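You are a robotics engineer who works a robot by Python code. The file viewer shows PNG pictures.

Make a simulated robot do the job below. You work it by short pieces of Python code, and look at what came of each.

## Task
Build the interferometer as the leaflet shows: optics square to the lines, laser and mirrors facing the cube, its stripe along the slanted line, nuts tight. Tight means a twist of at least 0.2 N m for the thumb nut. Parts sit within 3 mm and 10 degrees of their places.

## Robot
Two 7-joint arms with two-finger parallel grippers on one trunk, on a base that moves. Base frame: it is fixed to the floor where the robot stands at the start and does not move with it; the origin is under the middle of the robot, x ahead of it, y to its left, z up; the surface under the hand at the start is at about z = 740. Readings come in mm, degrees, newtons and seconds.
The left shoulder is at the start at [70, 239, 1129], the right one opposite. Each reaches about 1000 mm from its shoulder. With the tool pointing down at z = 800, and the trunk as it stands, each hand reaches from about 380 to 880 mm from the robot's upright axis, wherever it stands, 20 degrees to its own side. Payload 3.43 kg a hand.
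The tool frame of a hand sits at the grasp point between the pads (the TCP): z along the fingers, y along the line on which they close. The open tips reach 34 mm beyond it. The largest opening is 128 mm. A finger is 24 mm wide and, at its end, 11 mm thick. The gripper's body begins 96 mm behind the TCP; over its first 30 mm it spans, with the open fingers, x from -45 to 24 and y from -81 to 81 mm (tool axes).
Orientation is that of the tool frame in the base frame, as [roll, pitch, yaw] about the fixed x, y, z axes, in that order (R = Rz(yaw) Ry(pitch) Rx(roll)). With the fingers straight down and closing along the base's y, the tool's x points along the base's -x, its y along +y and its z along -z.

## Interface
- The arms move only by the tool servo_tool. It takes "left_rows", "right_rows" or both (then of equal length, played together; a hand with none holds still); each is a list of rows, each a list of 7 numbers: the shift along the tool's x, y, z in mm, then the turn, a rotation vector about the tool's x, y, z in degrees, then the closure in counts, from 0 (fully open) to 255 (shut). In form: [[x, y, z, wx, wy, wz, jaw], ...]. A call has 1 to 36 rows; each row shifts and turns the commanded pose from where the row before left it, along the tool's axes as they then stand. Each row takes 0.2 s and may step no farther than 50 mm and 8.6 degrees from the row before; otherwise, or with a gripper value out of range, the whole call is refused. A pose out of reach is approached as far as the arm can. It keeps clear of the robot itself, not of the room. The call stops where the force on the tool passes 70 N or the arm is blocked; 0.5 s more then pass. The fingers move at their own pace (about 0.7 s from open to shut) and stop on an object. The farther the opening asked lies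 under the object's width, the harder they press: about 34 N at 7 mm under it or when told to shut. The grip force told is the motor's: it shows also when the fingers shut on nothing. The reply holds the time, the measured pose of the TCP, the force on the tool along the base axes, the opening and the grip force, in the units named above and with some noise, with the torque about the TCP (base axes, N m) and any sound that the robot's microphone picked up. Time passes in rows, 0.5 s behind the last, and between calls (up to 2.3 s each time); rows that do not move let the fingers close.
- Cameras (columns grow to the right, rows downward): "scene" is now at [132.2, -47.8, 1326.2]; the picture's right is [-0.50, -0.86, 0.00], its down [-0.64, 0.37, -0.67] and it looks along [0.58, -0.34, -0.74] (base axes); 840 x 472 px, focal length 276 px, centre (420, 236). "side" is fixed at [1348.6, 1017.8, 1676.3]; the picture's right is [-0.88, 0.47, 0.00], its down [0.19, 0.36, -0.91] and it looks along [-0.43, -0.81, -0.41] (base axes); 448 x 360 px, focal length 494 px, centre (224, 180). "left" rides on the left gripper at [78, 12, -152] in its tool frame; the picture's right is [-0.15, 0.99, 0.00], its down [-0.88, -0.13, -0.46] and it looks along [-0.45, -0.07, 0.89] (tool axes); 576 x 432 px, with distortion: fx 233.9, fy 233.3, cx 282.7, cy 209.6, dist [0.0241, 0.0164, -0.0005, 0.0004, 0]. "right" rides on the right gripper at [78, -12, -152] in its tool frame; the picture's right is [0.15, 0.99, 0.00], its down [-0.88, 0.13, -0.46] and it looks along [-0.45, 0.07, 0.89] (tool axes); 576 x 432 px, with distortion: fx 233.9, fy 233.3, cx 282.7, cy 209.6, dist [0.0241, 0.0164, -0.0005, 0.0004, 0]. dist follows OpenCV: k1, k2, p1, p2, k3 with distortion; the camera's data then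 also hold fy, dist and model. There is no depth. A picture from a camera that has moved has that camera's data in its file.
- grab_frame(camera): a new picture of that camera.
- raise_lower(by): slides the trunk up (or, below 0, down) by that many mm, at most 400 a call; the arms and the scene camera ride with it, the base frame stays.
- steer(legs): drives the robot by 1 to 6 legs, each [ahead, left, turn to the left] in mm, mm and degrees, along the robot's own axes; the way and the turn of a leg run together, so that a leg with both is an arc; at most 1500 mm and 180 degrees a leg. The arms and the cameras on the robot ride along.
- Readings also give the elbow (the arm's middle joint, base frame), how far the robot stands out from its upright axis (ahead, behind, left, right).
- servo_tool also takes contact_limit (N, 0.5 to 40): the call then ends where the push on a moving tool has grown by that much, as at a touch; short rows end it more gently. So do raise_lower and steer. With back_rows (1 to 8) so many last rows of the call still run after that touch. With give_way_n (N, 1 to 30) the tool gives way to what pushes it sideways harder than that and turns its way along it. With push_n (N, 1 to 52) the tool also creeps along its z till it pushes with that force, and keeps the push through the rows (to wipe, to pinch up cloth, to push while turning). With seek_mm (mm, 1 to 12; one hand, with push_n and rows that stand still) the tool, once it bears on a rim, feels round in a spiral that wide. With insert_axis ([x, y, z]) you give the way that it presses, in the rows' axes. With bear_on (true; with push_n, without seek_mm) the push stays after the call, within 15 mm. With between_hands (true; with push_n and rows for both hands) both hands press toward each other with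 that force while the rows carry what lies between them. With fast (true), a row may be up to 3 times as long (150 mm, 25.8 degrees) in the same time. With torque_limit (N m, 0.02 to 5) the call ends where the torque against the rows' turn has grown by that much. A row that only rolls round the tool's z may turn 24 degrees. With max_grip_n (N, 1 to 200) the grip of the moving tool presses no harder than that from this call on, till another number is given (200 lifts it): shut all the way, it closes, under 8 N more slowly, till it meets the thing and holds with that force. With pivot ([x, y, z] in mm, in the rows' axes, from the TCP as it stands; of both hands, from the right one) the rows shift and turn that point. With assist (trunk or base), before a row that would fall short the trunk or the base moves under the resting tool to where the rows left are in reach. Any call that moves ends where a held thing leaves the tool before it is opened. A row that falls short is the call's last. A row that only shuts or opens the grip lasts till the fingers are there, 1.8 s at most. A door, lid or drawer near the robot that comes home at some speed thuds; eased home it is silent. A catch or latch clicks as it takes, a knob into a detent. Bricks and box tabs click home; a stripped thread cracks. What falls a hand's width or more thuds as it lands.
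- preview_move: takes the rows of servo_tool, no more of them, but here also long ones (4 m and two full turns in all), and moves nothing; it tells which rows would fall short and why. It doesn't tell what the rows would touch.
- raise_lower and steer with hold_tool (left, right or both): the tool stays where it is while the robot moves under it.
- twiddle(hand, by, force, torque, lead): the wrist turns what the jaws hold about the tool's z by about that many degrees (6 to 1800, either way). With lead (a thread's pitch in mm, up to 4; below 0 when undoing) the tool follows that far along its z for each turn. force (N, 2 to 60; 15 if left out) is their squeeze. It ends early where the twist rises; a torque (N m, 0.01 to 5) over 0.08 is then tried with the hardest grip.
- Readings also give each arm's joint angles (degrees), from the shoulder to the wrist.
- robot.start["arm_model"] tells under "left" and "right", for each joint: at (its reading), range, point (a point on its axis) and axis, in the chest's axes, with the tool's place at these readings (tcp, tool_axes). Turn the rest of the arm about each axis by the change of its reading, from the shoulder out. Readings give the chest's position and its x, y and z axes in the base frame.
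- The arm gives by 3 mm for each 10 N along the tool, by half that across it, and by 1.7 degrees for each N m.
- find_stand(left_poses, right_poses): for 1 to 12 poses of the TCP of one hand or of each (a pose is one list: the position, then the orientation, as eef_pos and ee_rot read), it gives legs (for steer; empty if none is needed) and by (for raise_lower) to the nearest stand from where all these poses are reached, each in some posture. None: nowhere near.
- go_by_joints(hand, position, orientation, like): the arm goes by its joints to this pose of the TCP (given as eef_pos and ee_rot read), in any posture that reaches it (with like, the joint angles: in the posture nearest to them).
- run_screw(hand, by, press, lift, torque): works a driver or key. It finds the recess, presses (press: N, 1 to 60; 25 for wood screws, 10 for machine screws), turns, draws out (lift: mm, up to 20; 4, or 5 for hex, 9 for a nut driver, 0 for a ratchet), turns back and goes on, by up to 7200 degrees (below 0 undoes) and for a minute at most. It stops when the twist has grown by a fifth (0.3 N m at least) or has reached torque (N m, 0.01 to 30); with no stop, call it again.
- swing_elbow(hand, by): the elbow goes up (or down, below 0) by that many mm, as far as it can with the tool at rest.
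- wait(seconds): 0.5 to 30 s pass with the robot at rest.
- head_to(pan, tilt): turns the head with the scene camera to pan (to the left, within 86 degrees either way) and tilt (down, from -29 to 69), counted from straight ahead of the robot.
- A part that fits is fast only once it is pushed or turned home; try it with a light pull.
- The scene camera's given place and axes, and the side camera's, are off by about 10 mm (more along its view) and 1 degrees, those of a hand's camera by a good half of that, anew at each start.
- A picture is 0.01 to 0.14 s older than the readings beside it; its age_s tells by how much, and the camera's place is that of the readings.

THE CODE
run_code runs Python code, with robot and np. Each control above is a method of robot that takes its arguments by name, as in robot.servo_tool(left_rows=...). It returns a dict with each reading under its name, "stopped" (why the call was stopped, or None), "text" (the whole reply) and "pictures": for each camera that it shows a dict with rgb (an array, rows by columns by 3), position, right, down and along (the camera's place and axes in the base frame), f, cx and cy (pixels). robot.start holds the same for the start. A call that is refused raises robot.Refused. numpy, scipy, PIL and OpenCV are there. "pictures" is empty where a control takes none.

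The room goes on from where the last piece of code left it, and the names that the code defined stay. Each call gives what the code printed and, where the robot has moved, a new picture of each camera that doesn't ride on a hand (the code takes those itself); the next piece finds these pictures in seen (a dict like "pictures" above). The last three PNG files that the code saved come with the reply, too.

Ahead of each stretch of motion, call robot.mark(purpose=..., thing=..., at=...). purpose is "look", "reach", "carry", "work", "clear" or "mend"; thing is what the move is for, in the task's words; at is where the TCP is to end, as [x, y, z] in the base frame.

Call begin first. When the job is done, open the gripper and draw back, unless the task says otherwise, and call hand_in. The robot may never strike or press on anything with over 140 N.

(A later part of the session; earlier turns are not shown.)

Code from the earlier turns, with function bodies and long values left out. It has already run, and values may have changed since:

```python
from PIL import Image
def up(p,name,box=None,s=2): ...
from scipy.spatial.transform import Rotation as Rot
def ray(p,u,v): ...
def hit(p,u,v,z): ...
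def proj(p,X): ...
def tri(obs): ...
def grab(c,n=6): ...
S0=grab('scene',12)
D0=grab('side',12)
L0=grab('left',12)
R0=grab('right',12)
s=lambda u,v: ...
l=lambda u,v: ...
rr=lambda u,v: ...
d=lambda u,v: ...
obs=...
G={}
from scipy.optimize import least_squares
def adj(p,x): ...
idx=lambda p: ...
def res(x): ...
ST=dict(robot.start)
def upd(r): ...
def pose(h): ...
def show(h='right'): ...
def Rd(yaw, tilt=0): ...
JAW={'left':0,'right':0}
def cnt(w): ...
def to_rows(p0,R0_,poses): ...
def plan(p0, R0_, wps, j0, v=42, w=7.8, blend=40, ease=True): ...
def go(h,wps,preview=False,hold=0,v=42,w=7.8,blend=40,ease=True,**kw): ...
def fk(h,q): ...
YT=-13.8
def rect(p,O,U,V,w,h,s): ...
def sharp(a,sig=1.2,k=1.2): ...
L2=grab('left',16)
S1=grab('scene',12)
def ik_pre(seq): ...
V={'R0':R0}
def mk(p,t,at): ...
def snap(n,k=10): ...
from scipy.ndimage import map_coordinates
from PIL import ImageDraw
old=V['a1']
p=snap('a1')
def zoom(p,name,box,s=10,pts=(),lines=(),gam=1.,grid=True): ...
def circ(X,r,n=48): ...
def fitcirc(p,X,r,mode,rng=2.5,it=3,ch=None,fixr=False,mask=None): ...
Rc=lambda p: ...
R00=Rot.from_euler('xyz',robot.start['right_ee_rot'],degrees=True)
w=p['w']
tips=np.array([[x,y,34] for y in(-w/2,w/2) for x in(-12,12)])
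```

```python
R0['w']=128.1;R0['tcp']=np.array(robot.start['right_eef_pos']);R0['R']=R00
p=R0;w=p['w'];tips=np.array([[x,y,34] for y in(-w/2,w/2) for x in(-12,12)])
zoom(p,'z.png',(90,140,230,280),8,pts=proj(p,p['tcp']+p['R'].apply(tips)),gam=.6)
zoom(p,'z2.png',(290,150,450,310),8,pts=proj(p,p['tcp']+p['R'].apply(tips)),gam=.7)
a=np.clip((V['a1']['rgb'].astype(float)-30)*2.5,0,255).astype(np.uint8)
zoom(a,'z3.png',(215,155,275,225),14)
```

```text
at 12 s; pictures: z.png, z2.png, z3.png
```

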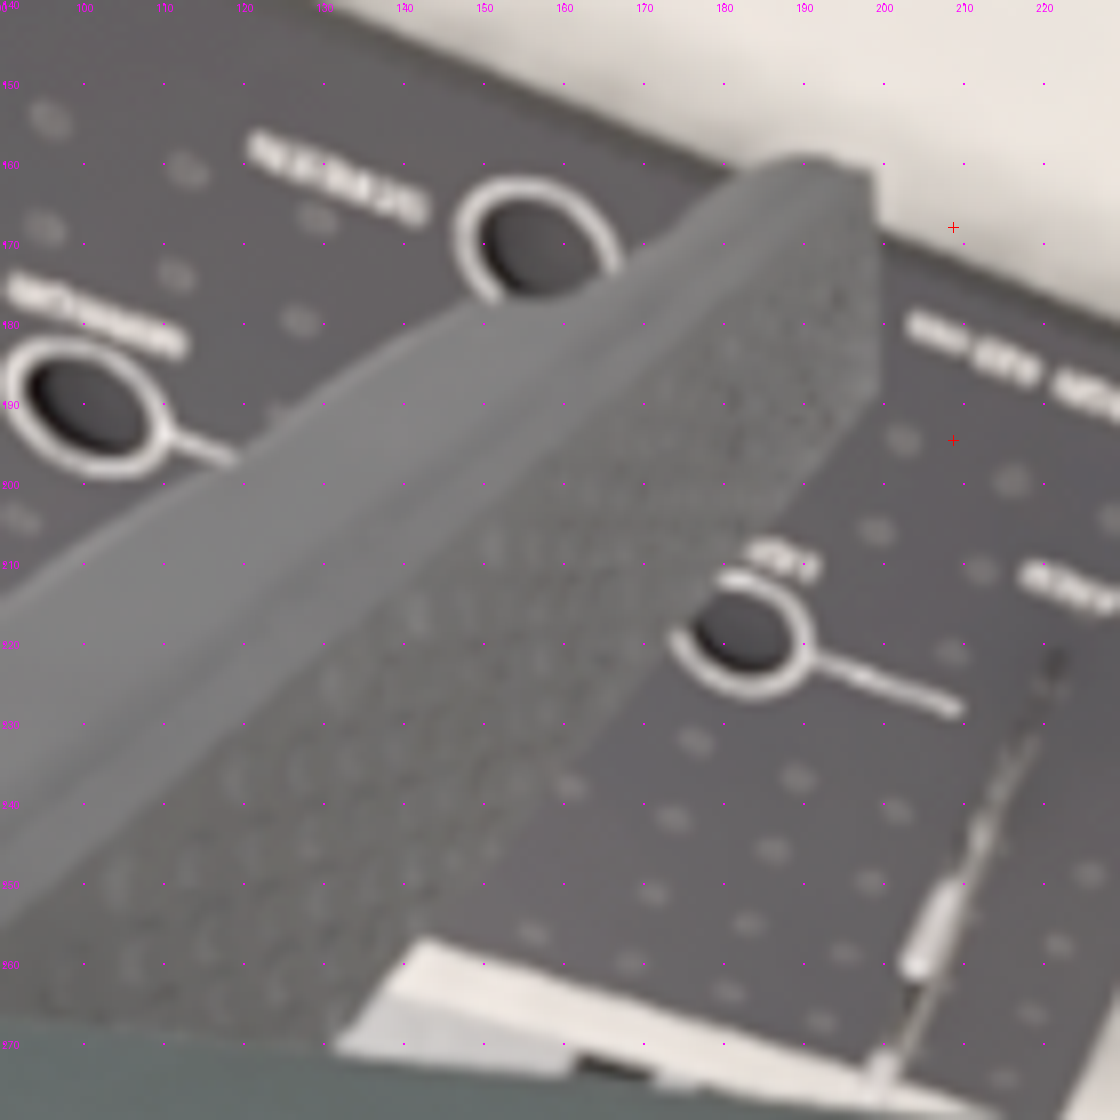

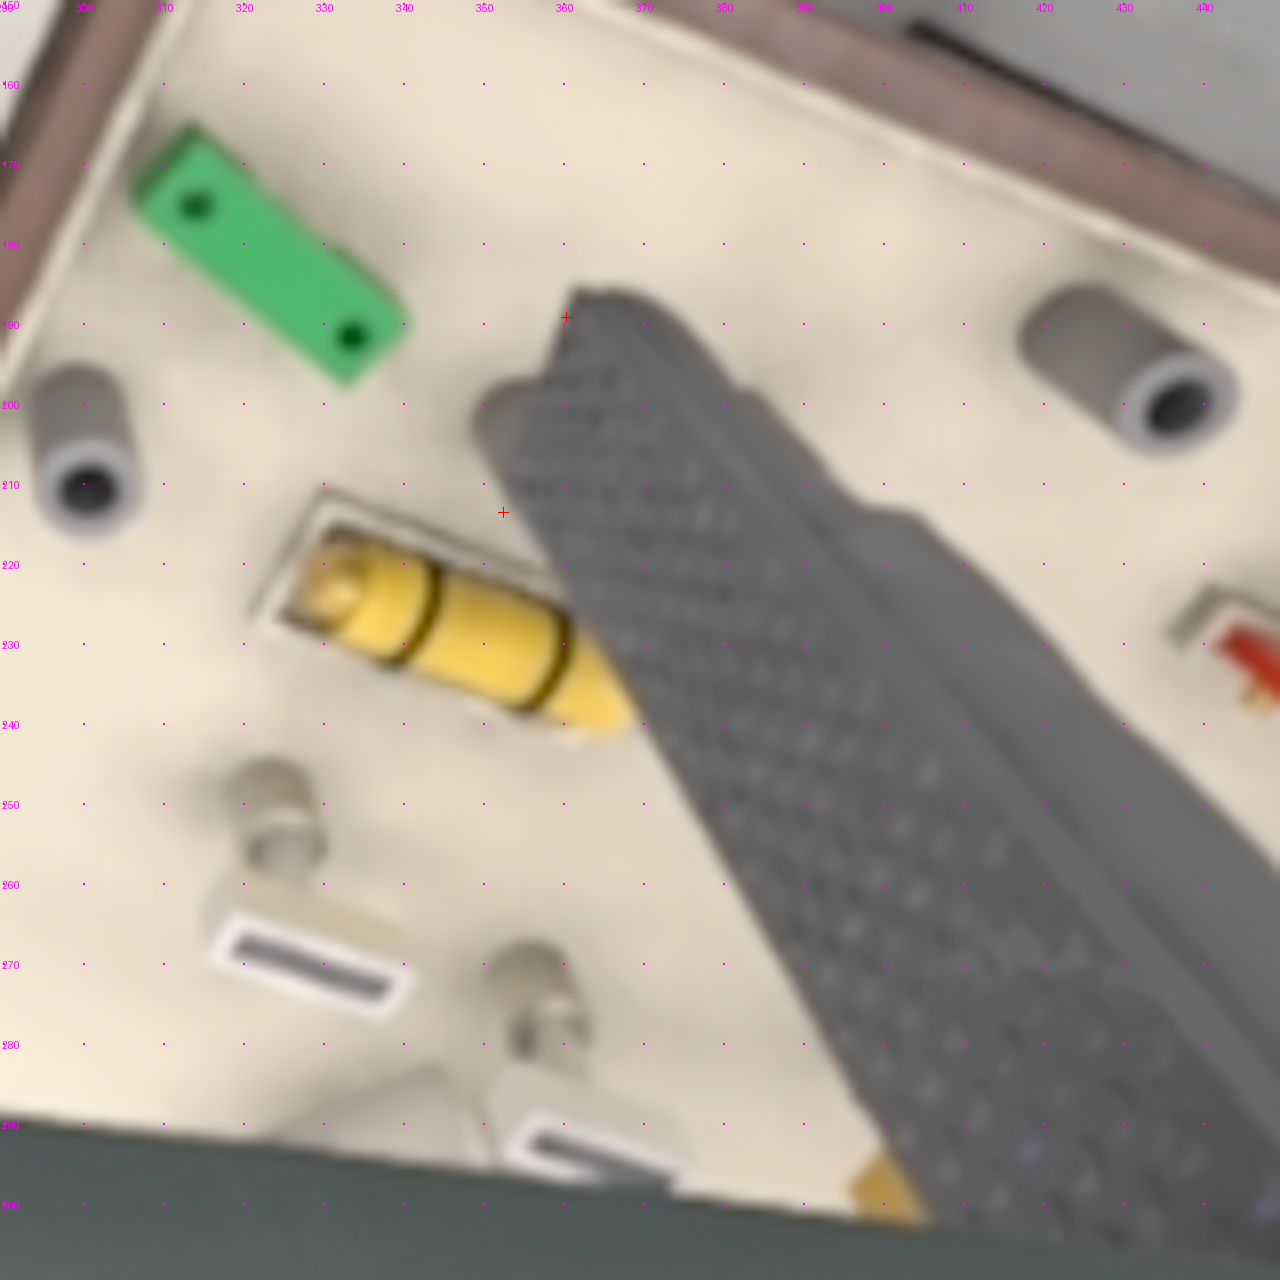

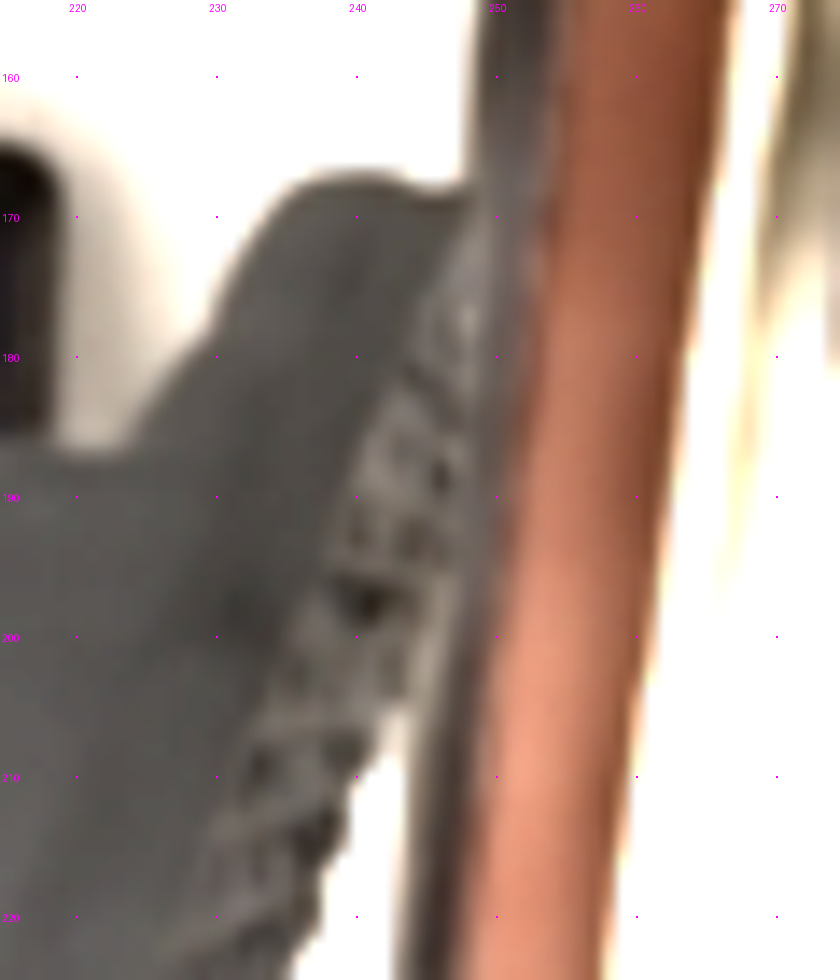

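```python
def orth(M):
    u,_,vt=np.linalg.svd(M);return u@vt
MR={'right':orth(np.array([[.146,-.880,-.4517],[.9893,.130,.0665],[0,-.4565,.8897]])),'left':orth(np.array([[-.146,-.880,-.4517],[.9893,-.130,-.0665],[0,-.4565,.8897]]))}
MT={'right':np.array([77.6,-12.,-151.8]),'left':np.array([77.6,12.,-151.8])}
def toolof(p,h='right'):
    R=orth(Rc(p))@MR[h].T;return p['position']-R@MT[h],Rot.from_matrix(R)
def toolcam(h='right'):
    q=dict(R0 if h=='right' else L0);q['position']=MT[h];q['right'],q['down'],q['along']=MR[h].T;q['cam']=h;return q
V.update(S0=S0,D0=D0,L0=L0,L2=L2,S1=S1)
for k in V:V[k]['cam']={'S':'scene','D':'side','L':'left'}.get(k[0],'right')
CN=['scene','side','left','right'];CAL={c:np.zeros(6) for c in CN}
def cal(p,x=None):
    if isinstance(p,str):p=V[p]
    if x is None:x=CAL[p['cam']]
    q=dict(p);M=orth(Rc(p));q['position']=p['position']+M@x[:3];M=M@Rot.from_rotvec(np.radians(x[3:])).as_matrix()
    q['right'],q['down'],q['along']=M.T;return q
def snap(n,k=10):
    p=grab('right',k);p['cam']='right';p['w']=ST['right_grip_width'];p['tcp'],p['R']=toolof(p);V[n]=p;return cal(p)
OB={}
nm=lambda p:[k for k in V if V[k] is p][0]
for k,o in obs.items():
    for p,u,v in o:OB[nm(p),k]=(u,v,.6)
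TOB=[('right',[12,-64.05,34],198.5,160.8),('right',[-12,-64.05,34],199.3,188),('right',[12,64.05,34],361.3,185.3),('right',[-12,64.05,34],353.3,209.7),
('right',[12,25.95,34],315.2,178.5),('right',[-12,25.95,34],309.3,203.7),('right',[12,-25.95,34],248.6,168.3),
('left',[12,-64.05,34],208.5,185.3),('left',[12,64.05,34],361.5,163.5)]
def BA(verbose=True):
    ks=sorted({k for _,k in OB});ks=[k for k in ks if sum(1 for _,a in OB if a==k)>1];ki={k:i for i,k in enumerate(ks)}
    vs=sorted({v for v,_ in OB});by={v:[(ki[k],*o) for (a,k),o in OB.items() if a==v and k in ki] for v in vs};by={v:np.array(a) for v,a in by.items() if a}
    def res(x):
        X=x[26:].reshape(-1,3);C={c:x[6*i:6*i+6] for i,c in enumerate(CN)};o=[]
        for v,a in by.items():o.append(((proj(cal(V[v],C[V[v]['cam']]),X[a[:,0].astype(int)])-a[:,1:3])/a[:,3:]).ravel())
        for h,T,u,v in TOB:o.append((proj(cal(toolcam(h),C[h]),np.array(T)+[np.sign(T[0])*x[24],0,x[25]])[0]-[u,v])/(.4 if h=='right' else 1.))
        for c in CN:
            f=1 if c in('scene','side') else .6
            o.append(C[c]/(f*np.array([8,8,16,.8,.8,.8])))
        o.append(x[24:26]/[1,.7]);return np.concatenate(o)
    x0=np.r_[np.concatenate([CAL[c] for c in CN]),0,0,np.concatenate([G[k] if k in G else tri([(cal(v),*o[:2]) for (v,a),o in OB.items() if a==k])[0] for k in ks])]
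    so=least_squares(res,x0,loss='soft_l1',f_scale=1.5)
    for i,c in enumerate(CN):CAL[c]=so.x[6*i:6*i+6]
    for k in ks:G[k]=so.x[26+3*ki[k]:29+3*ki[k]]
    sd=np.sqrt(np.diag(np.linalg.pinv(so.jac.T@so.jac)))
    if verbose:
        print({c:CAL[c] for c in CN},so.x[24:26],'sd',sd[18:24]);i=0
        for v,a in by.items():
            e=so.fun[i:i+2*len(a)].reshape(-1,2)*a[:,3:];i+=2*len(a)
            print(v,len(a),'rms %.2f'%np.sqrt((e**2).mean()),'mean',e.mean(0),[(ks[int(b[0])],c) for b,c in zip(a,e) if np.abs(c).max()>3*b[3]])
        print('tips',so.fun[i:i+2*len(TOB)]*.4)
def addc(v,k,r,mode,sig=.2,uv=None,**kw):
    p=cal(v);X=G[k] if uv is None else hit(p,*uv,G[k][2])
    X,r,e,uv=fitcirc(p,X,r,mode,**kw);OB[v,k]=(*uv,sig);print(v,k,X,'r %.2f e %.2f'%(r,e));return X
for k,uv in dict(tE=(286.3,178.6),tD=(400.5,155),tC=(459.5,144.5)).items():addc('a1',k,7,1,uv=uv)
for k,uv in dict(cl1=(339.7,131),cl2=(295.7,107)).items():addc('a1',k,4,1,uv=uv)
addc('a1','n1',3,1,uv=(458,208))
for k,uv in dict(hs=(36,164),hc=(57.5,226),hl=(113.5,233.5)).items():addc('a1',k,15,'ring',uv=uv,rng=4)
for k,uv in dict(tE=(300.5,211),tB=(436.7,200.5)).items():addc('R0',k,7,1,uv=uv)
for k,uv in dict(cl1=(333.5,191.5),cl2=(314,175.2)).items():addc('R0',k,4,1,uv=uv)
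for k,uv in dict(hs=(157,170.5),hm1=(100.5,190.3),hl=(182.3,218.8)).items():addc('R0',k,15,'ring',uv=uv,rng=4)
for v,k in list(OB):
    if k in('laser','m1','m2','lens','scr'):OB.pop((v,k))
BA()
for k in G:print(k,G[k])
```

```text
a1 tE [ 509.37 -367.88  780.88] r 7.32 e 0.06
a1 tD [ 495.86 -256.97  781.76] r 7.42 e 0.10
a1 tC [ 491.51 -206.22  782.35] r 7.46 e 0.09
a1 cl1 [ 471.   -310.42  759.55] r 4.19 e 0.05
a1 cl2 [ 444.83 -353.27  760.09] r 4.33 e 0.09
a1 n1 [ 574.66 -168.1   752.59] r 2.95 e 0.05
a1 hs [ 480.7  -633.88  754.58] r 15.75 e 0.06
a1 hc [ 556.69 -653.37  755.52] r 15.61 e 0.10
a1 hl [ 573.1  -592.31  756.03] r 15.56 e 0.06
R0 tE [ 510.42 -368.45  780.88] r 6.66 e 0.05
R0 tB [ 455.1  -139.29  782.54] r 6.75 e 0.10
R0 cl1 [ 473.13 -312.67  759.55] r 3.25 e 0.10
R0 cl2 [ 447.52 -354.24  760.09] r 3.47 e 0.24
R0 hs [ 483.41 -629.38  754.58] r 15.38 e 0.12
R0 hm1 [ 534.13 -729.01  758.2 ] r 15.21 e 0.08
R0 hl [ 573.99 -589.62  756.03] r 15.15 e 0.15
{'scene': array([-6.6 , 10.37,  2.15, -0.56, -0.32,  0.57]), 'side': array([ 1.  ,  9.9 ,  7.64, -0.3 , -0.26,  0.53]), 'left': array([-2.23,  2.6 ,  1.24, -0.6 , -0.17, -0.09]), 'right': array([ 2.87,  2.55, 13.17, -0.28,  0.01, -0.55])} [-0.79 -0.12] sd [0.32 0.46 0.78 0.09 0.08 0.12]
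D0 29 rms 0.34 mean [-0.04  0.  ] [('trNR', array([-2.09, -0.22]))]
L0 18 rms 0.25 mean [-0.03  0.03] []
R0 10 rms 0.14 mean [ 0.02 -0.01] []
S0 31 rms 0.30 mean [-0.    0.01] []
a1 9 rms 0.04 mean [ 0.01 -0.  ] []
tips [ 0.27 -0.02 -0.2  -0.13  0.29  0.08  0.    0.27 -0.51 -0.09 -0.48 -0.07
  0.34  0.18  0.13 -0.27  0.18 -0.12]
tA [779.31  11.67 780.7 ]
tB [ 459.2  -142.39  780.8 ]
tC [ 496.82 -211.66  781.42]
tD [ 501.4  -260.13  781.16]
tE [ 514.9  -365.86  781.45]
p1 [615.97  -1.19 805.26]
p2 [677.69 -16.36 806.46]
p3 [ 667.09 -206.64  807.72]
p4 [ 618.07 -294.8   806.11]
pc [ 669.97 -109.23  811.6 ]
cube [767.26 -91.87 763.44]
n1 [ 576.65 -173.99  752.25]
n2 [738.06  22.61 751.32]
laser [ 546.65 -260.55  756.75]
cl1 [ 478.43 -311.25  758.8 ]
cl2 [ 453.67 -352.51  759.64]
m1 [526.01 -59.65 784.97]
m2 [496.84  38.53 785.15]
lens [475.32 -46.73 785.07]
scr [555.98  24.18 783.34]
v1 [ 719.23 -220.24  817.09]
v2 [ 750.53 -256.11  815.98]
hs [ 489.94 -619.11  757.89]
hm1 [ 541.28 -717.03  759.63]
hc [ 563.62 -639.9   756.71]
hl [ 578.67 -580.74  757.42]
hm2 [ 641.83 -660.47  758.05]
st1 [ 575.3  -504.19  869.9 ]
st1b [ 574.39 -506.03  761.01]
lBL [891.8   97.63 737.25]
lTL [1036.25   62.91  996.61]
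lTR [ 937.22 -341.24  997.61]
trFL [847.04  45.19 744.12]
trFR [ 728.58 -440.2   746.31]
trNR [ 381.79 -353.73  741.92]
trNL [500.62 128.12 741.67]
at 12 s; pictures: none, as the robot has not moved
```

```python
DIF=[]
def pose(h='right'):
    p=robot.grab_frame(camera=h)['pictures'][h];return toolof(p,h)
def ypr(R):
    e=(R*Rd(0).inv()).as_euler('ZYX',degrees=True);return e
def show(h='right'):
    t,R=pose(h);DIF.append(np.r_[R.inv().apply(np.array(ST[h+'_eef_pos'])-t),(R.inv()*Rot.from_euler('xyz',ST[h+'_ee_rot'],degrees=True)).as_rotvec(degrees=True)])
    print('t',ST['time_s'],'stop',ST['stopped'],'| pos',t,'ypr',ypr(R),'F',ST[h+'_ft_force'],'T',ST[h+'_torque'],'w',ST[h+'_grip_width'],'g',ST[h+'_grasp_force'],'q',[int(a) for a in ST[h+'_joint angles']],'cz',ST['chest position'][2])
    for ln in ST['text'].split('\n'):
        if not ln.startswith(('left_','right_','time_s','trunk','robot x','stands','chest','head','right joints allow')): print('  >>',ln)
def grip(j,**kw):
    r=upd(robot.servo_tool(right_rows=[[0,0,0,0,0,0,float(j)]],**kw));JAW['right']=j;show();return r
addc('a1','tE',7,1);p=cal('a1');print(fitcirc(p,G['tE'],12,1,mask=lambda t:(t<80)|(t>260)))
for k in('hs','hc','hl'):print(fitcirc(p,G[k],15,'ring'),fitcirc(p,G[k],12.5,1))
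print(pose()[0],ypr(pose()[1]))
X=G['tE']
go('right',[([X[0],X[1],825],Rd(YT)),([X[0],X[1],797],Rd(YT))],v=25,hold=1)
p=snap('a2');print(fitcirc(p,G['tE'],7,1))
up(p,'r.png',s=2)
```

```text
a1 tE [ 515.01 -365.92  781.45] r 6.98 e 0.05
(array([ 514.3 , -365.76,  781.45]), np.float64(12.412677062799133), 0.07213973371626636, array([286.48, 178.44]))
(array([ 489.92, -619.1 ,  757.89]), np.float64(15.005753577897147), 0.05241521486344336, array([ 36.91, 164.76])) (array([ 489.86, -619.06,  757.89]), np.float64(13.624006050503095), 0.19289834454877042, array([ 36.9 , 164.69]))
(array([ 563.61, -639.91,  756.71]), np.float64(15.051509900301863), 0.10353466327674354, array([ 57.47, 226.76])) (array([ 563.55, -639.81,  756.71]), np.float64(13.347009623349734), 0.22591088940871185, array([ 57.53, 226.7 ]))
(array([ 578.61, -580.73,  757.42]), np.float64(14.961778675404199), 0.09426436126766458, array([113.4 , 234.25])) (array([ 578.5 , -580.63,  757.42]), np.float64(13.200982670041116), 0.144792613155742, array([113.44, 234.16]))
[ 506.52 -370.23  855.24] [-13.58  -0.09  -0.43]
t 13.0 stop None | pos [ 515.71 -366.29  797.45] ypr [-14.13  -0.03   0.09] F [-0.9, -0.1, 0.3] T [-0.01, -0.04, -0.01] w 51.9 g 0.1 q [53, 60, -57, 115, -105, 96, -116] cz 1128.5
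(array([ 515.59, -365.25,  781.45]), np.float64(7.145872805838096), 0.05446172108789327, array([280.99, 195.52]))
at 13 s; pictures: scene, side, r.png
```

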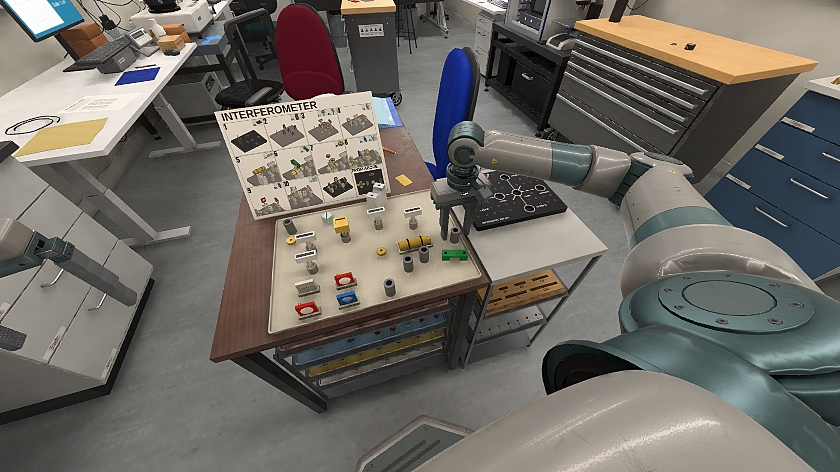

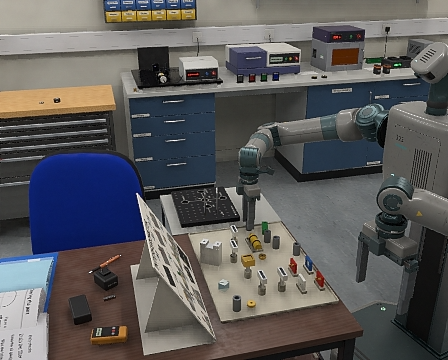

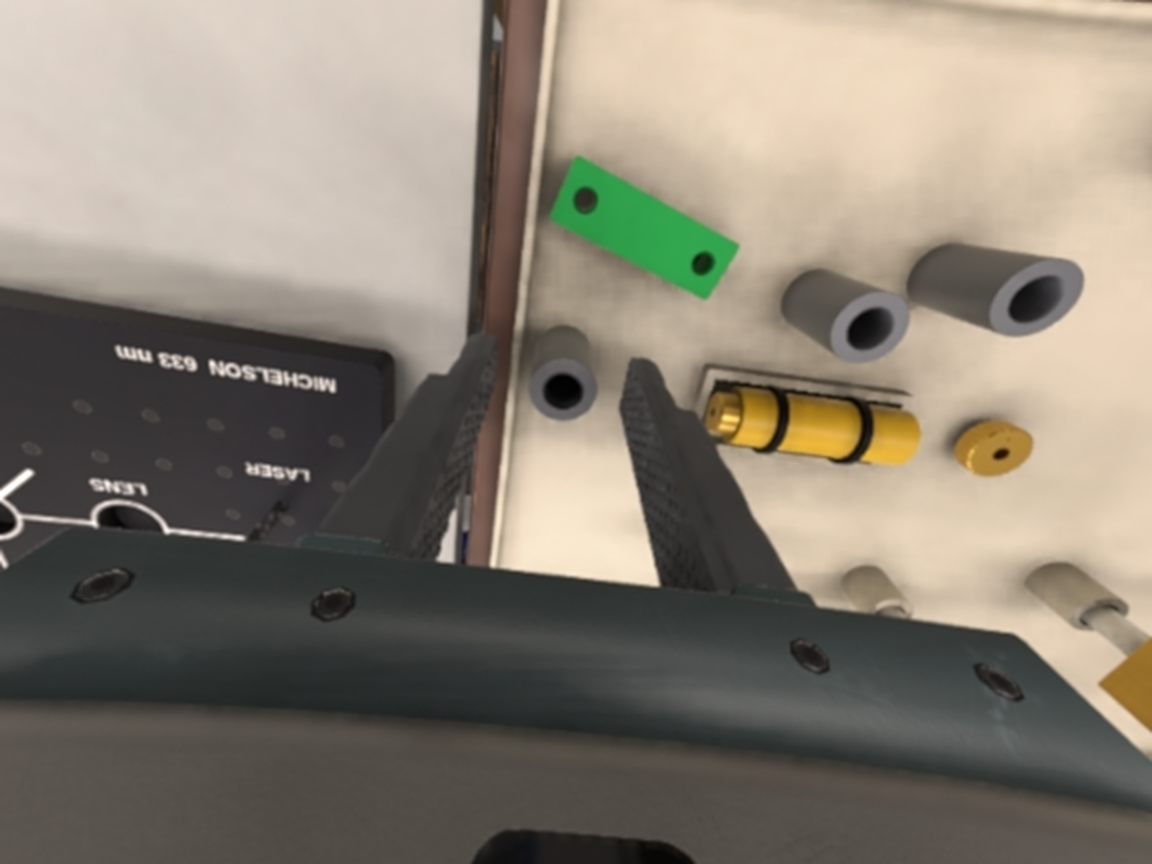

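```python
for k in('tE','tD','tC'):addc('a2',k,7,1)
for k in('cl1','cl2'):addc('a2',k,4,1)
addc('a2','n1',3,1)
BA()
grip(255)
p=snap('a3');print(fitcirc(p,G['tE'],7,1))
t,R=pose();H=G['hm2']
mk('carry','post holder',[H[0],H[1],802])
go('right',[([t[0],t[1],850],Rd(YT)),([485,-500,850],None),([520,-620,850],None),([H[0],H[1],850],None),([H[0],H[1],835],None)],hold=2)
p=snap('a4');up(p,'r.png',s=2.5)
```

```text
a2 tE [ 515.59 -365.25  781.45] r 7.15 e 0.05
a2 tD [ 502.08 -259.24  781.16] r 7.28 e 0.07
a2 tC [ 497.62 -210.8   781.42] r 7.23 e 0.08
a2 cl1 [ 479.   -310.32  758.8 ] r 4.07 e 0.06
a2 cl2 [ 454.11 -351.77  759.64] r 4.25 e 0.05
a2 n1 [ 577.48 -172.88  752.25] r 2.90 e 0.04
{'scene': array([-4.38,  5.27,  3.45, -0.84, -0.49,  0.61]), 'side': array([ 0.99,  4.75, 17.32, -0.44, -0.25,  0.3 ]), 'left': array([-2.87,  3.32, -0.23, -0.49, -0.17, -0.17]), 'right': array([ 1.96,  1.64, 12.98, -0.56,  0.27, -0.46])} [-0.77 -0.2 ] sd [0.25 0.4  0.79 0.06 0.06 0.11]
D0 29 rms 0.34 mean [-0.04  0.  ] [('trNR', array([-2.05, -0.25]))]
L0 18 rms 0.32 mean [-0.07  0.05] []
R0 10 rms 0.18 mean [-0.04 -0.08] []
S0 31 rms 0.32 mean [-0.  0.] []
a1 9 rms 0.21 mean [0.19 0.12] []
a2 6 rms 0.12 mean [-0.11 -0.11] []
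tips [ 0.18  0.07 -0.26  0.02  0.22  0.   -0.11  0.16 -0.46 -0.1  -0.47 -0.09
  0.38  0.24  0.64 -0.4   0.26 -0.11]
t 13.6 stop None | pos [ 515.4  -366.17  797.35] ypr [-14.12   0.05   0.07] F [0.5, 0.0, 0.6] T [-0.04, -0.02, -0.02] w 23.7 g 33.6 q [53, 60, -57, 115, -105, 96, -116] cz 1128.5
(array([ 513.93, -365.91,  784.31]), np.float64(6.9384920168719795), 0.07565716476247486, array([279.9 , 195.72]))
t 17.4 stop None | pos [ 641.03 -657.82  834.84] ypr [-13.61   0.05   0.02] F [-0.5, -0.1, -0.3] T [-0.02, 0.0, -0.02] w 23.7 g 33.9 q [68, 59, -58, 56, -105, 94, -172] cz 1127.7
at 17 s; pictures: scene, side, r.png
```

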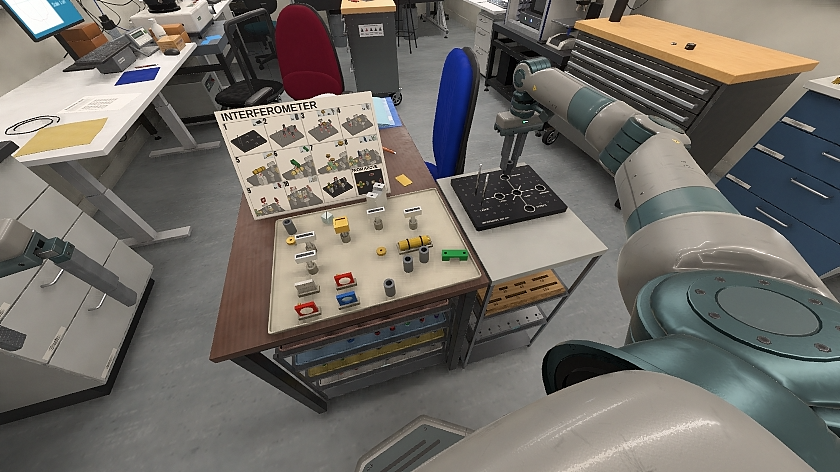

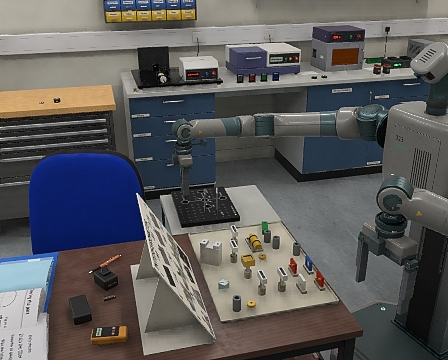

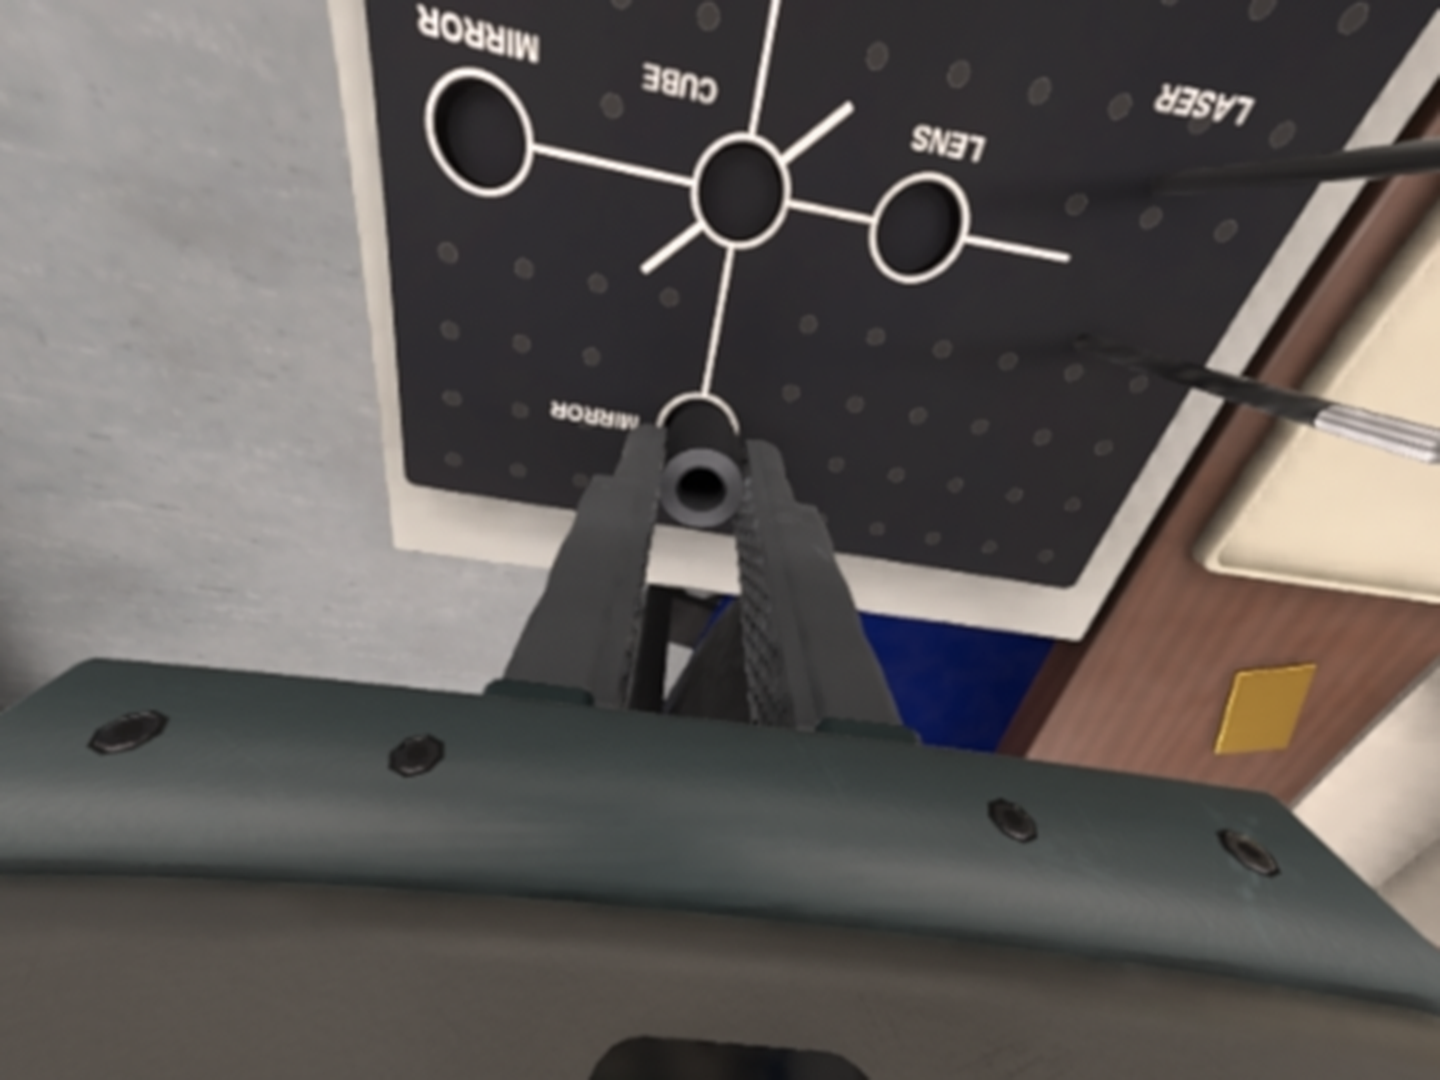

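```python
VA={}
def cal(p,x=None,va=None):
    if isinstance(p,str):
        if va is None:va=VA.get(p)
        p=V[p]
    if x is None:x=CAL[p['cam']]
    q=dict(p);M=orth(Rc(p));o=p['position']
    if va is not None:
        t=toolof(p,p['cam'])[0];D=Rot.from_rotvec(np.radians(va[3:]));o=t+va[:3]+D.apply(o-t);M=D.as_matrix()@M
        q['tcp']=t+va[:3];q['R']=D*toolof(p,p['cam'])[1]
    q['position']=o+M@x[:3];M=M@Rot.from_rotvec(np.radians(x[3:])).as_matrix()
    q['right'],q['down'],q['along']=M.T;return q
for k in('R0','a1'):V[k]['tcp'],V[k]['R']=toolof(V[k])
SAME=[['tA','tB','tC','tD','tE'],['hs','hc','hl','hm1','hm2'],['cl1','cl2'],['n1','n2'],['p1','p2','p3','p4'],['v1','v2']]
def BA(verbose=True):
    ks=sorted({k for _,k in OB});ks=[k for k in ks if sum(1 for _,a in OB if a==k)>1];ki={k:i for i,k in enumerate(ks)}
    vs=sorted({v for v,_ in OB});by={v:[(ki[k],*o) for (a,k),o in OB.items() if a==v and k in ki] for v in vs};by={v:np.array(a) for v,a in by.items() if a}
    hv=[v for v in by if V[v]['cam'] in('left','right')];n0=26+3*len(ks)
    def res(x):
        X=x[26:n0].reshape(-1,3);C={c:x[6*i:6*i+6] for i,c in enumerate(CN)};o=[];A=dict(zip(hv,x[n0:].reshape(-1,6)))
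        for v,a in by.items():o.append(((proj(cal(V[v],C[V[v]['cam']],A.get(v)),X[a[:,0].astype(int)])-a[:,1:3])/a[:,3:]).ravel())
        tc={h:cal(toolcam(h),C[h]) for h in('left','right')}
        for h,T,u,v in TOB:o.append((proj(tc[h],np.array(T)+[np.sign(T[0])*x[24],0,x[25]])[0]-[u,v])/(.4 if h=='right' else 1.))
        for c in CN:
            f=1 if c in('scene','side') else .6
            o.append(C[c]/(f*np.array([8,8,16,.8,.8,.8])))
        for a in A.values():o.append(a/[.3,.3,.3,.1,.1,.1])
        for g in SAME:
            z=np.array([X[ki[k],2] for k in g if k in ki]);o.append((z-z.mean())/.1)
        o.append(x[24:26]/[1,.7]);return np.concatenate(o)
    x0=np.r_[np.concatenate([CAL[c] for c in CN]),0,0,np.concatenate([G[k] if k in G else tri([(cal(v),*o[:2]) for (v,a),o in OB.items() if a==k])[0] for k in ks]),np.concatenate([VA.get(v,np.zeros(6)) for v in hv])]
    so=least_squares(res,x0,loss='soft_l1',f_scale=2,x_scale='jac',max_nfev=25)
    for i,c in enumerate(CN):CAL[c]=so.x[6*i:6*i+6]
    for k in ks:G[k]=so.x[26+3*ki[k]:29+3*ki[k]]
    VA.update(zip(hv,so.x[n0:].reshape(-1,6)))
    sd=np.sqrt(np.diag(np.linalg.pinv(so.jac.T@so.jac)))
    if verbose:
        print('right',CAL['right'],so.x[24:26],'sd',sd[18:24]);i=0
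        for v,a in by.items():
            e=so.fun[i:i+2*len(a)].reshape(-1,2)*a[:,3:];i+=2*len(a)
            print(v,len(a),'rms %.2f'%np.sqrt((e**2).mean()),VA.get(v),[(ks[int(b[0])],c) for b,c in zip(a,e) if np.abs(c).max()>3*b[3]])
OB.pop(('D0','trNR'))
for k,uv in dict(hm1=(191.5,52),hc=(296,76),hl=(367.5,90.5)).items():addc('a4',k,15,'ring',uv=uv,rng=4)
addc('a4','hm2',15,'ring',rng=4,fixr=True,mask=lambda t:(t>105)&(t<230),sig=.3)
import time;t0=time.time();BA();print(time.time()-t0)
for k in['tE','tD','tC','hs','hc','hl','hm1','hm2']:print(k,G[k],np.linalg.norm(G[k]-G['hc']),np.degrees(np.arctan2(*(G[k]-G['hc'])[1::-1])))
def inhand(v,z,r,mode,xy=(0,0),**kw):
    p=cal(toolcam());p['rgb']=V[v]['rgb'];return fitcirc(p,[xy[0],xy[1],z],r,mode,**kw)
zt=cal('a3')['tcp'][2]-G['tE'][2];print(inhand('a3',zt,7,1),inhand('a4',zt,7,1))
print(np.array(DIF))
```

```text
a4 hm1 [ 543.96 -717.06  760.62] r 14.77 e 0.03
a4 hc [ 564.83 -638.82  757.66] r 14.97 e 0.04
a4 hl [ 580.32 -581.26  758.76] r 14.90 e 0.03
a4 hm2 [ 643.61 -660.06  759.06] r 15.00 e 0.05
right [ 2.18  1.89 13.21 -0.48  0.2  -0.57] [-0.79 -0.1 ] sd [0.4  0.57 0.77 0.14 0.1  0.08]
D0 28 rms 0.21 None []
L0 18 rms 0.28 [ 0.09 -0.09  0.05 -0.01 -0.02  0.01] []
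R0 10 rms 0.15 [-0.08 -0.15  0.05 -0.04  0.03 -0.04] []
S0 31 rms 0.30 None []
a1 9 rms 0.04 [ 0.17  0.35  0.01  0.03 -0.04  0.04] []
a2 6 rms 0.04 [-0.09 -0.11 -0.07 -0.02 -0.01  0.06] []
a4 4 rms 0.02 [-0.08  0.03 -0.02  0.01  0.01  0.03] []
6.5601091384887695
tE [ 515.23 -365.44  781.69] 279.0914552554991 100.24268795423005
tD [ 501.44 -259.84  781.68] 385.17967599169634 99.46721305167992
tC [ 496.9  -211.26  781.69] 433.76039304392225 99.00182071851982
hs [ 491.19 -619.34  756.33] 76.04257398083375 165.05710093978894
hc [ 564.66 -638.95  756.33] 0.0 0.0
hl [ 580.16 -580.72  756.32] 60.25716433174198 75.09438216117556
hm1 [ 543.42 -718.64  756.34] 82.46861462741771 -104.91914883974268
hm2 [ 644.32 -660.24  756.33] 82.4569820726905 -14.966309439833257
(array([ 0.3 ,  0.04, 15.66]), np.float64(7.047417425523436), 0.09763536320419153, array([279.9 , 195.73])) (array([ 0.37,  0.04, 15.66]), np.float64(7.138762152198318), 0.10016192219597819, array([279.9 , 195.65]))
[[ 0.    0.4  -2.05 -0.01 -0.07 -0.03]
 [-0.    0.39 -2.05  0.07 -0.05 -0.02]
 [ 0.49  1.03  0.64 -0.08 -0.05 -0.01]]
at 17 s; pictures: none, as the robot has not moved
```

```python
YB=-14.94;ZB=756.3
def tgt(H,yaw,off,z):
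    d=Rd(yaw).apply([off[0],off[1],0]);return np.array([H[0]-d[0],H[1]-d[1],z])
off=(.35,.04);H=G['hm2'];yaw=-18
go('right',[(tgt(H,yaw,off,820),Rd(yaw))],v=20,hold=1)
print(tgt(H,yaw,off,820))
go('right',[(tgt(H,yaw,off,817),Rd(yaw)),(tgt(H,yaw,off,797),Rd(yaw))],v=4,ease=False,blend=0.1,contact_limit=5)
p=snap('a5');print(inhand('a5',zt,7,1));zoom(p,'z.png',(220,130,350,240),8,gam=.6)
```

```text
t 18.6 stop None | pos [ 645.66 -659.57  819.67] ypr [-18.21   0.03   0.1 ] F [0.5, 0.3, -1.0] T [0.03, 0.02, 0.0] w 23.7 g 34.2 q [68, 57, -58, 54, -106, 92, -168] cz 1127.7
[ 644.64 -660.39  820.  ]
t 20.0 stop stopped in row 5 (right hand): the force on the tool changed by as much as was asked; the commanded pose now lies on the row's line, as far along as the tool got | pos [ 643.51 -661.9   813.48] ypr [-18.17   0.11   0.12] F [-0.1, 0.2, 1.0] T [-0.02, 0.03, 0.04] w 23.7 g 34.3 q [67, 57, -59, 54, -106, 92, -169] cz 1127.6
  >> stopped in row 5 (right hand): the force on the tool changed by as much as was asked; the commanded pose now lies on the row's line, as far along as the tool got
(array([ 0.35,  0.08, 15.66]), np.float64(7.153563643587947), 0.060785329947053324, array([279.96, 195.67]))
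at 20 s; pictures: scene, side, z.png
```

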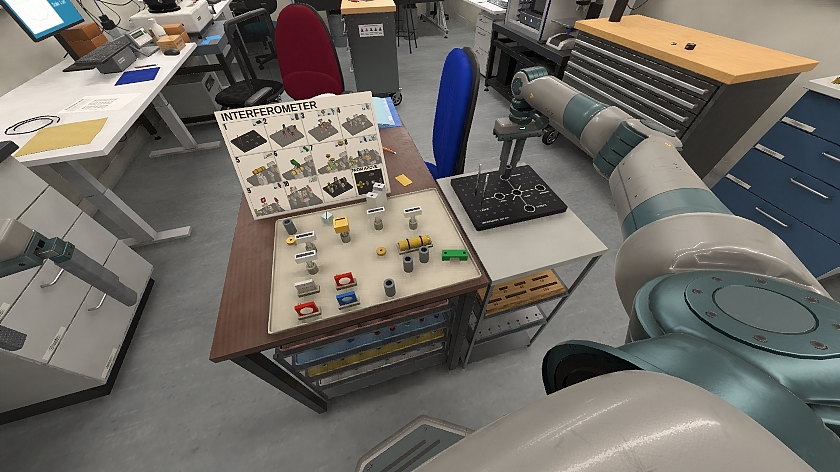

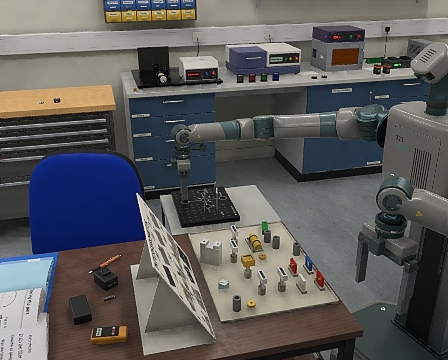

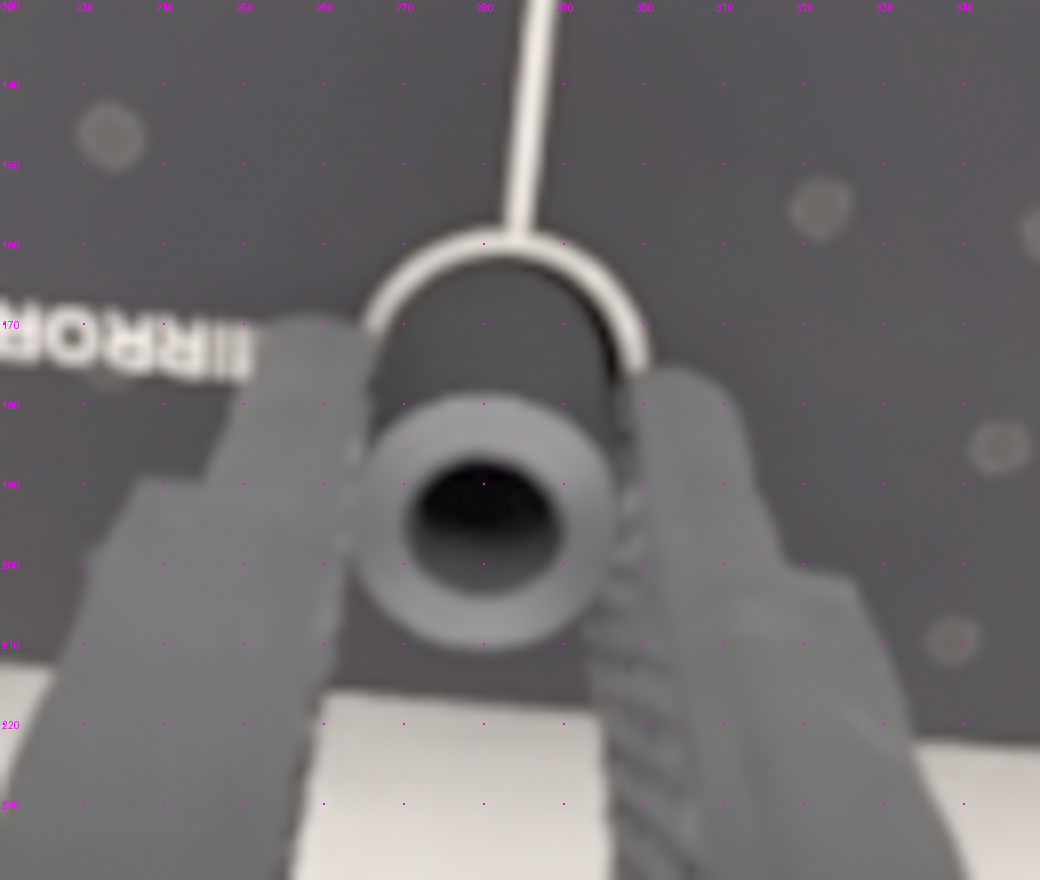

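```python
print(pose()[0],ypr(pose()[1]))
p=snap('a5');print(fitcirc(p,G['hm2'],15,'ring',fixr=True,mask=lambda t:(t>100)&(t<225))[0],G['hm2'])
for k in('hc','hl'):print(fitcirc(p,G[k],15,'ring')[0]-G[k])
go('right',[(tgt(H,yaw,off,814.5),Rd(yaw))],v=4,ease=False,hold=1)
print(tgt(H,yaw,off,814.5))
```

```text
[ 643.51 -661.9   813.48] [-18.17   0.11   0.12]
[ 643.21 -660.08  756.33] [ 644.32 -660.24  756.33]
[-0.76  0.07  0.  ]
[-0.79 -0.01  0.  ]
t 20.6 stop None | pos [ 645.96 -659.66  813.91] ypr [-17.72   0.02   0.16] F [-0.9, 0.3, -0.5] T [0.03, -0.03, -0.01] w 23.7 g 33.6 q [67, 57, -59, 54, -106, 92, -169] cz 1127.7
[ 644.64 -660.39  814.5 ]
at 21 s; pictures: scene, side
```

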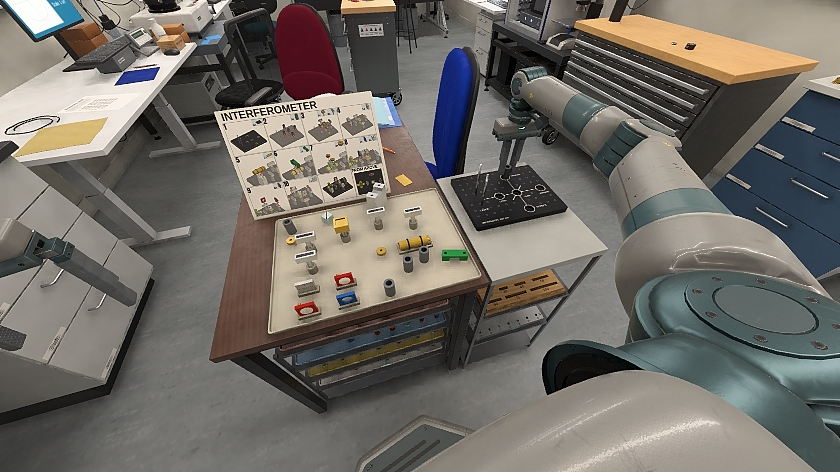

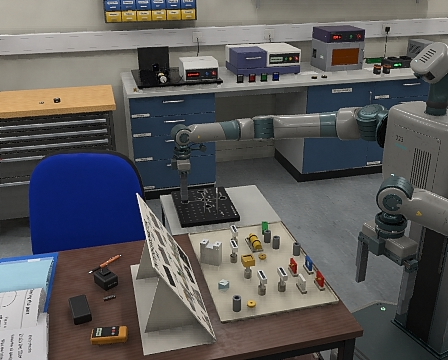

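```python
RB=Rot.from_euler('z',YB,degrees=True);OBd=np.r_[G['hc'][:2],ZB]
b2w=lambda x,y,z=0:OBd+RB.apply([x,y,z])
w2b=lambda X:RB.inv().apply(np.array(X)-OBd)
p=cal('a4')
for u,v in [(448,252),(523,268),(597,283),(669,297),(808,324),(876,336),(942,349),(449,330),(452,398),(877,56),(958,73),(1039,90),(1076,204),(1225,230),(1045,555),(708,15),(612,105)]:
    X,r,e,uv=fitcirc(p,hit(p,u/2.5-.5,v/2.5-.5,ZB),2.8,-1,rng=1.5);print(w2b(X),round(r,2),round(e,2))
for k in('hs','hl','hm1','hm2'):print(k,w2b(G[k]))
a=rect(p,b2w(130,190),RB.apply([0,-1,0]),RB.apply([-1,0,0]),320,200,4);Image.fromarray((255*(a/255.)**.6).astype(np.uint8)).save('z.png')
```

```text
[ 35.13 -93.52   0.  ] 3.29 0.05
[ 35.15 -68.35   0.  ] 3.27 0.05
[ 35.21 -43.19   0.  ] 3.28 0.11
[ 35.18 -18.12   0.  ] 3.3 0.09
[35.11 32.17  0.  ] 3.25 0.05
[35.08 57.17  0.  ] 3.28 0.09
[35.04 82.23  0.  ] 3.37 0.1
[ 60.56 -93.68   0.  ] 3.28 0.05
[ 85.41 -93.48   0.  ] 3.28 0.2
[-40.17  32.21   0.  ] 3.24 0.05
[-40.17  57.29   0.  ] 3.27 0.05
[-40.12  82.3    0.  ] 3.23 0.05
[-15.03 107.29   0.  ] 3.23 0.14
[-15.03 157.41   0.  ] 3.29 0.05
[110.12 157.16   0.  ] 3.24 0.09
[-40.18 -18.04   0.  ] 3.23 0.08
[-15.09 -43.17   0.  ] 3.24 0.06
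hs [-76.04   0.     0.03]
hl [-0.04 60.26  0.02]
hm1 [  0.03 -82.47   0.04]
hm2 [82.46 -0.04  0.03]
at 21 s; pictures: z.png
```

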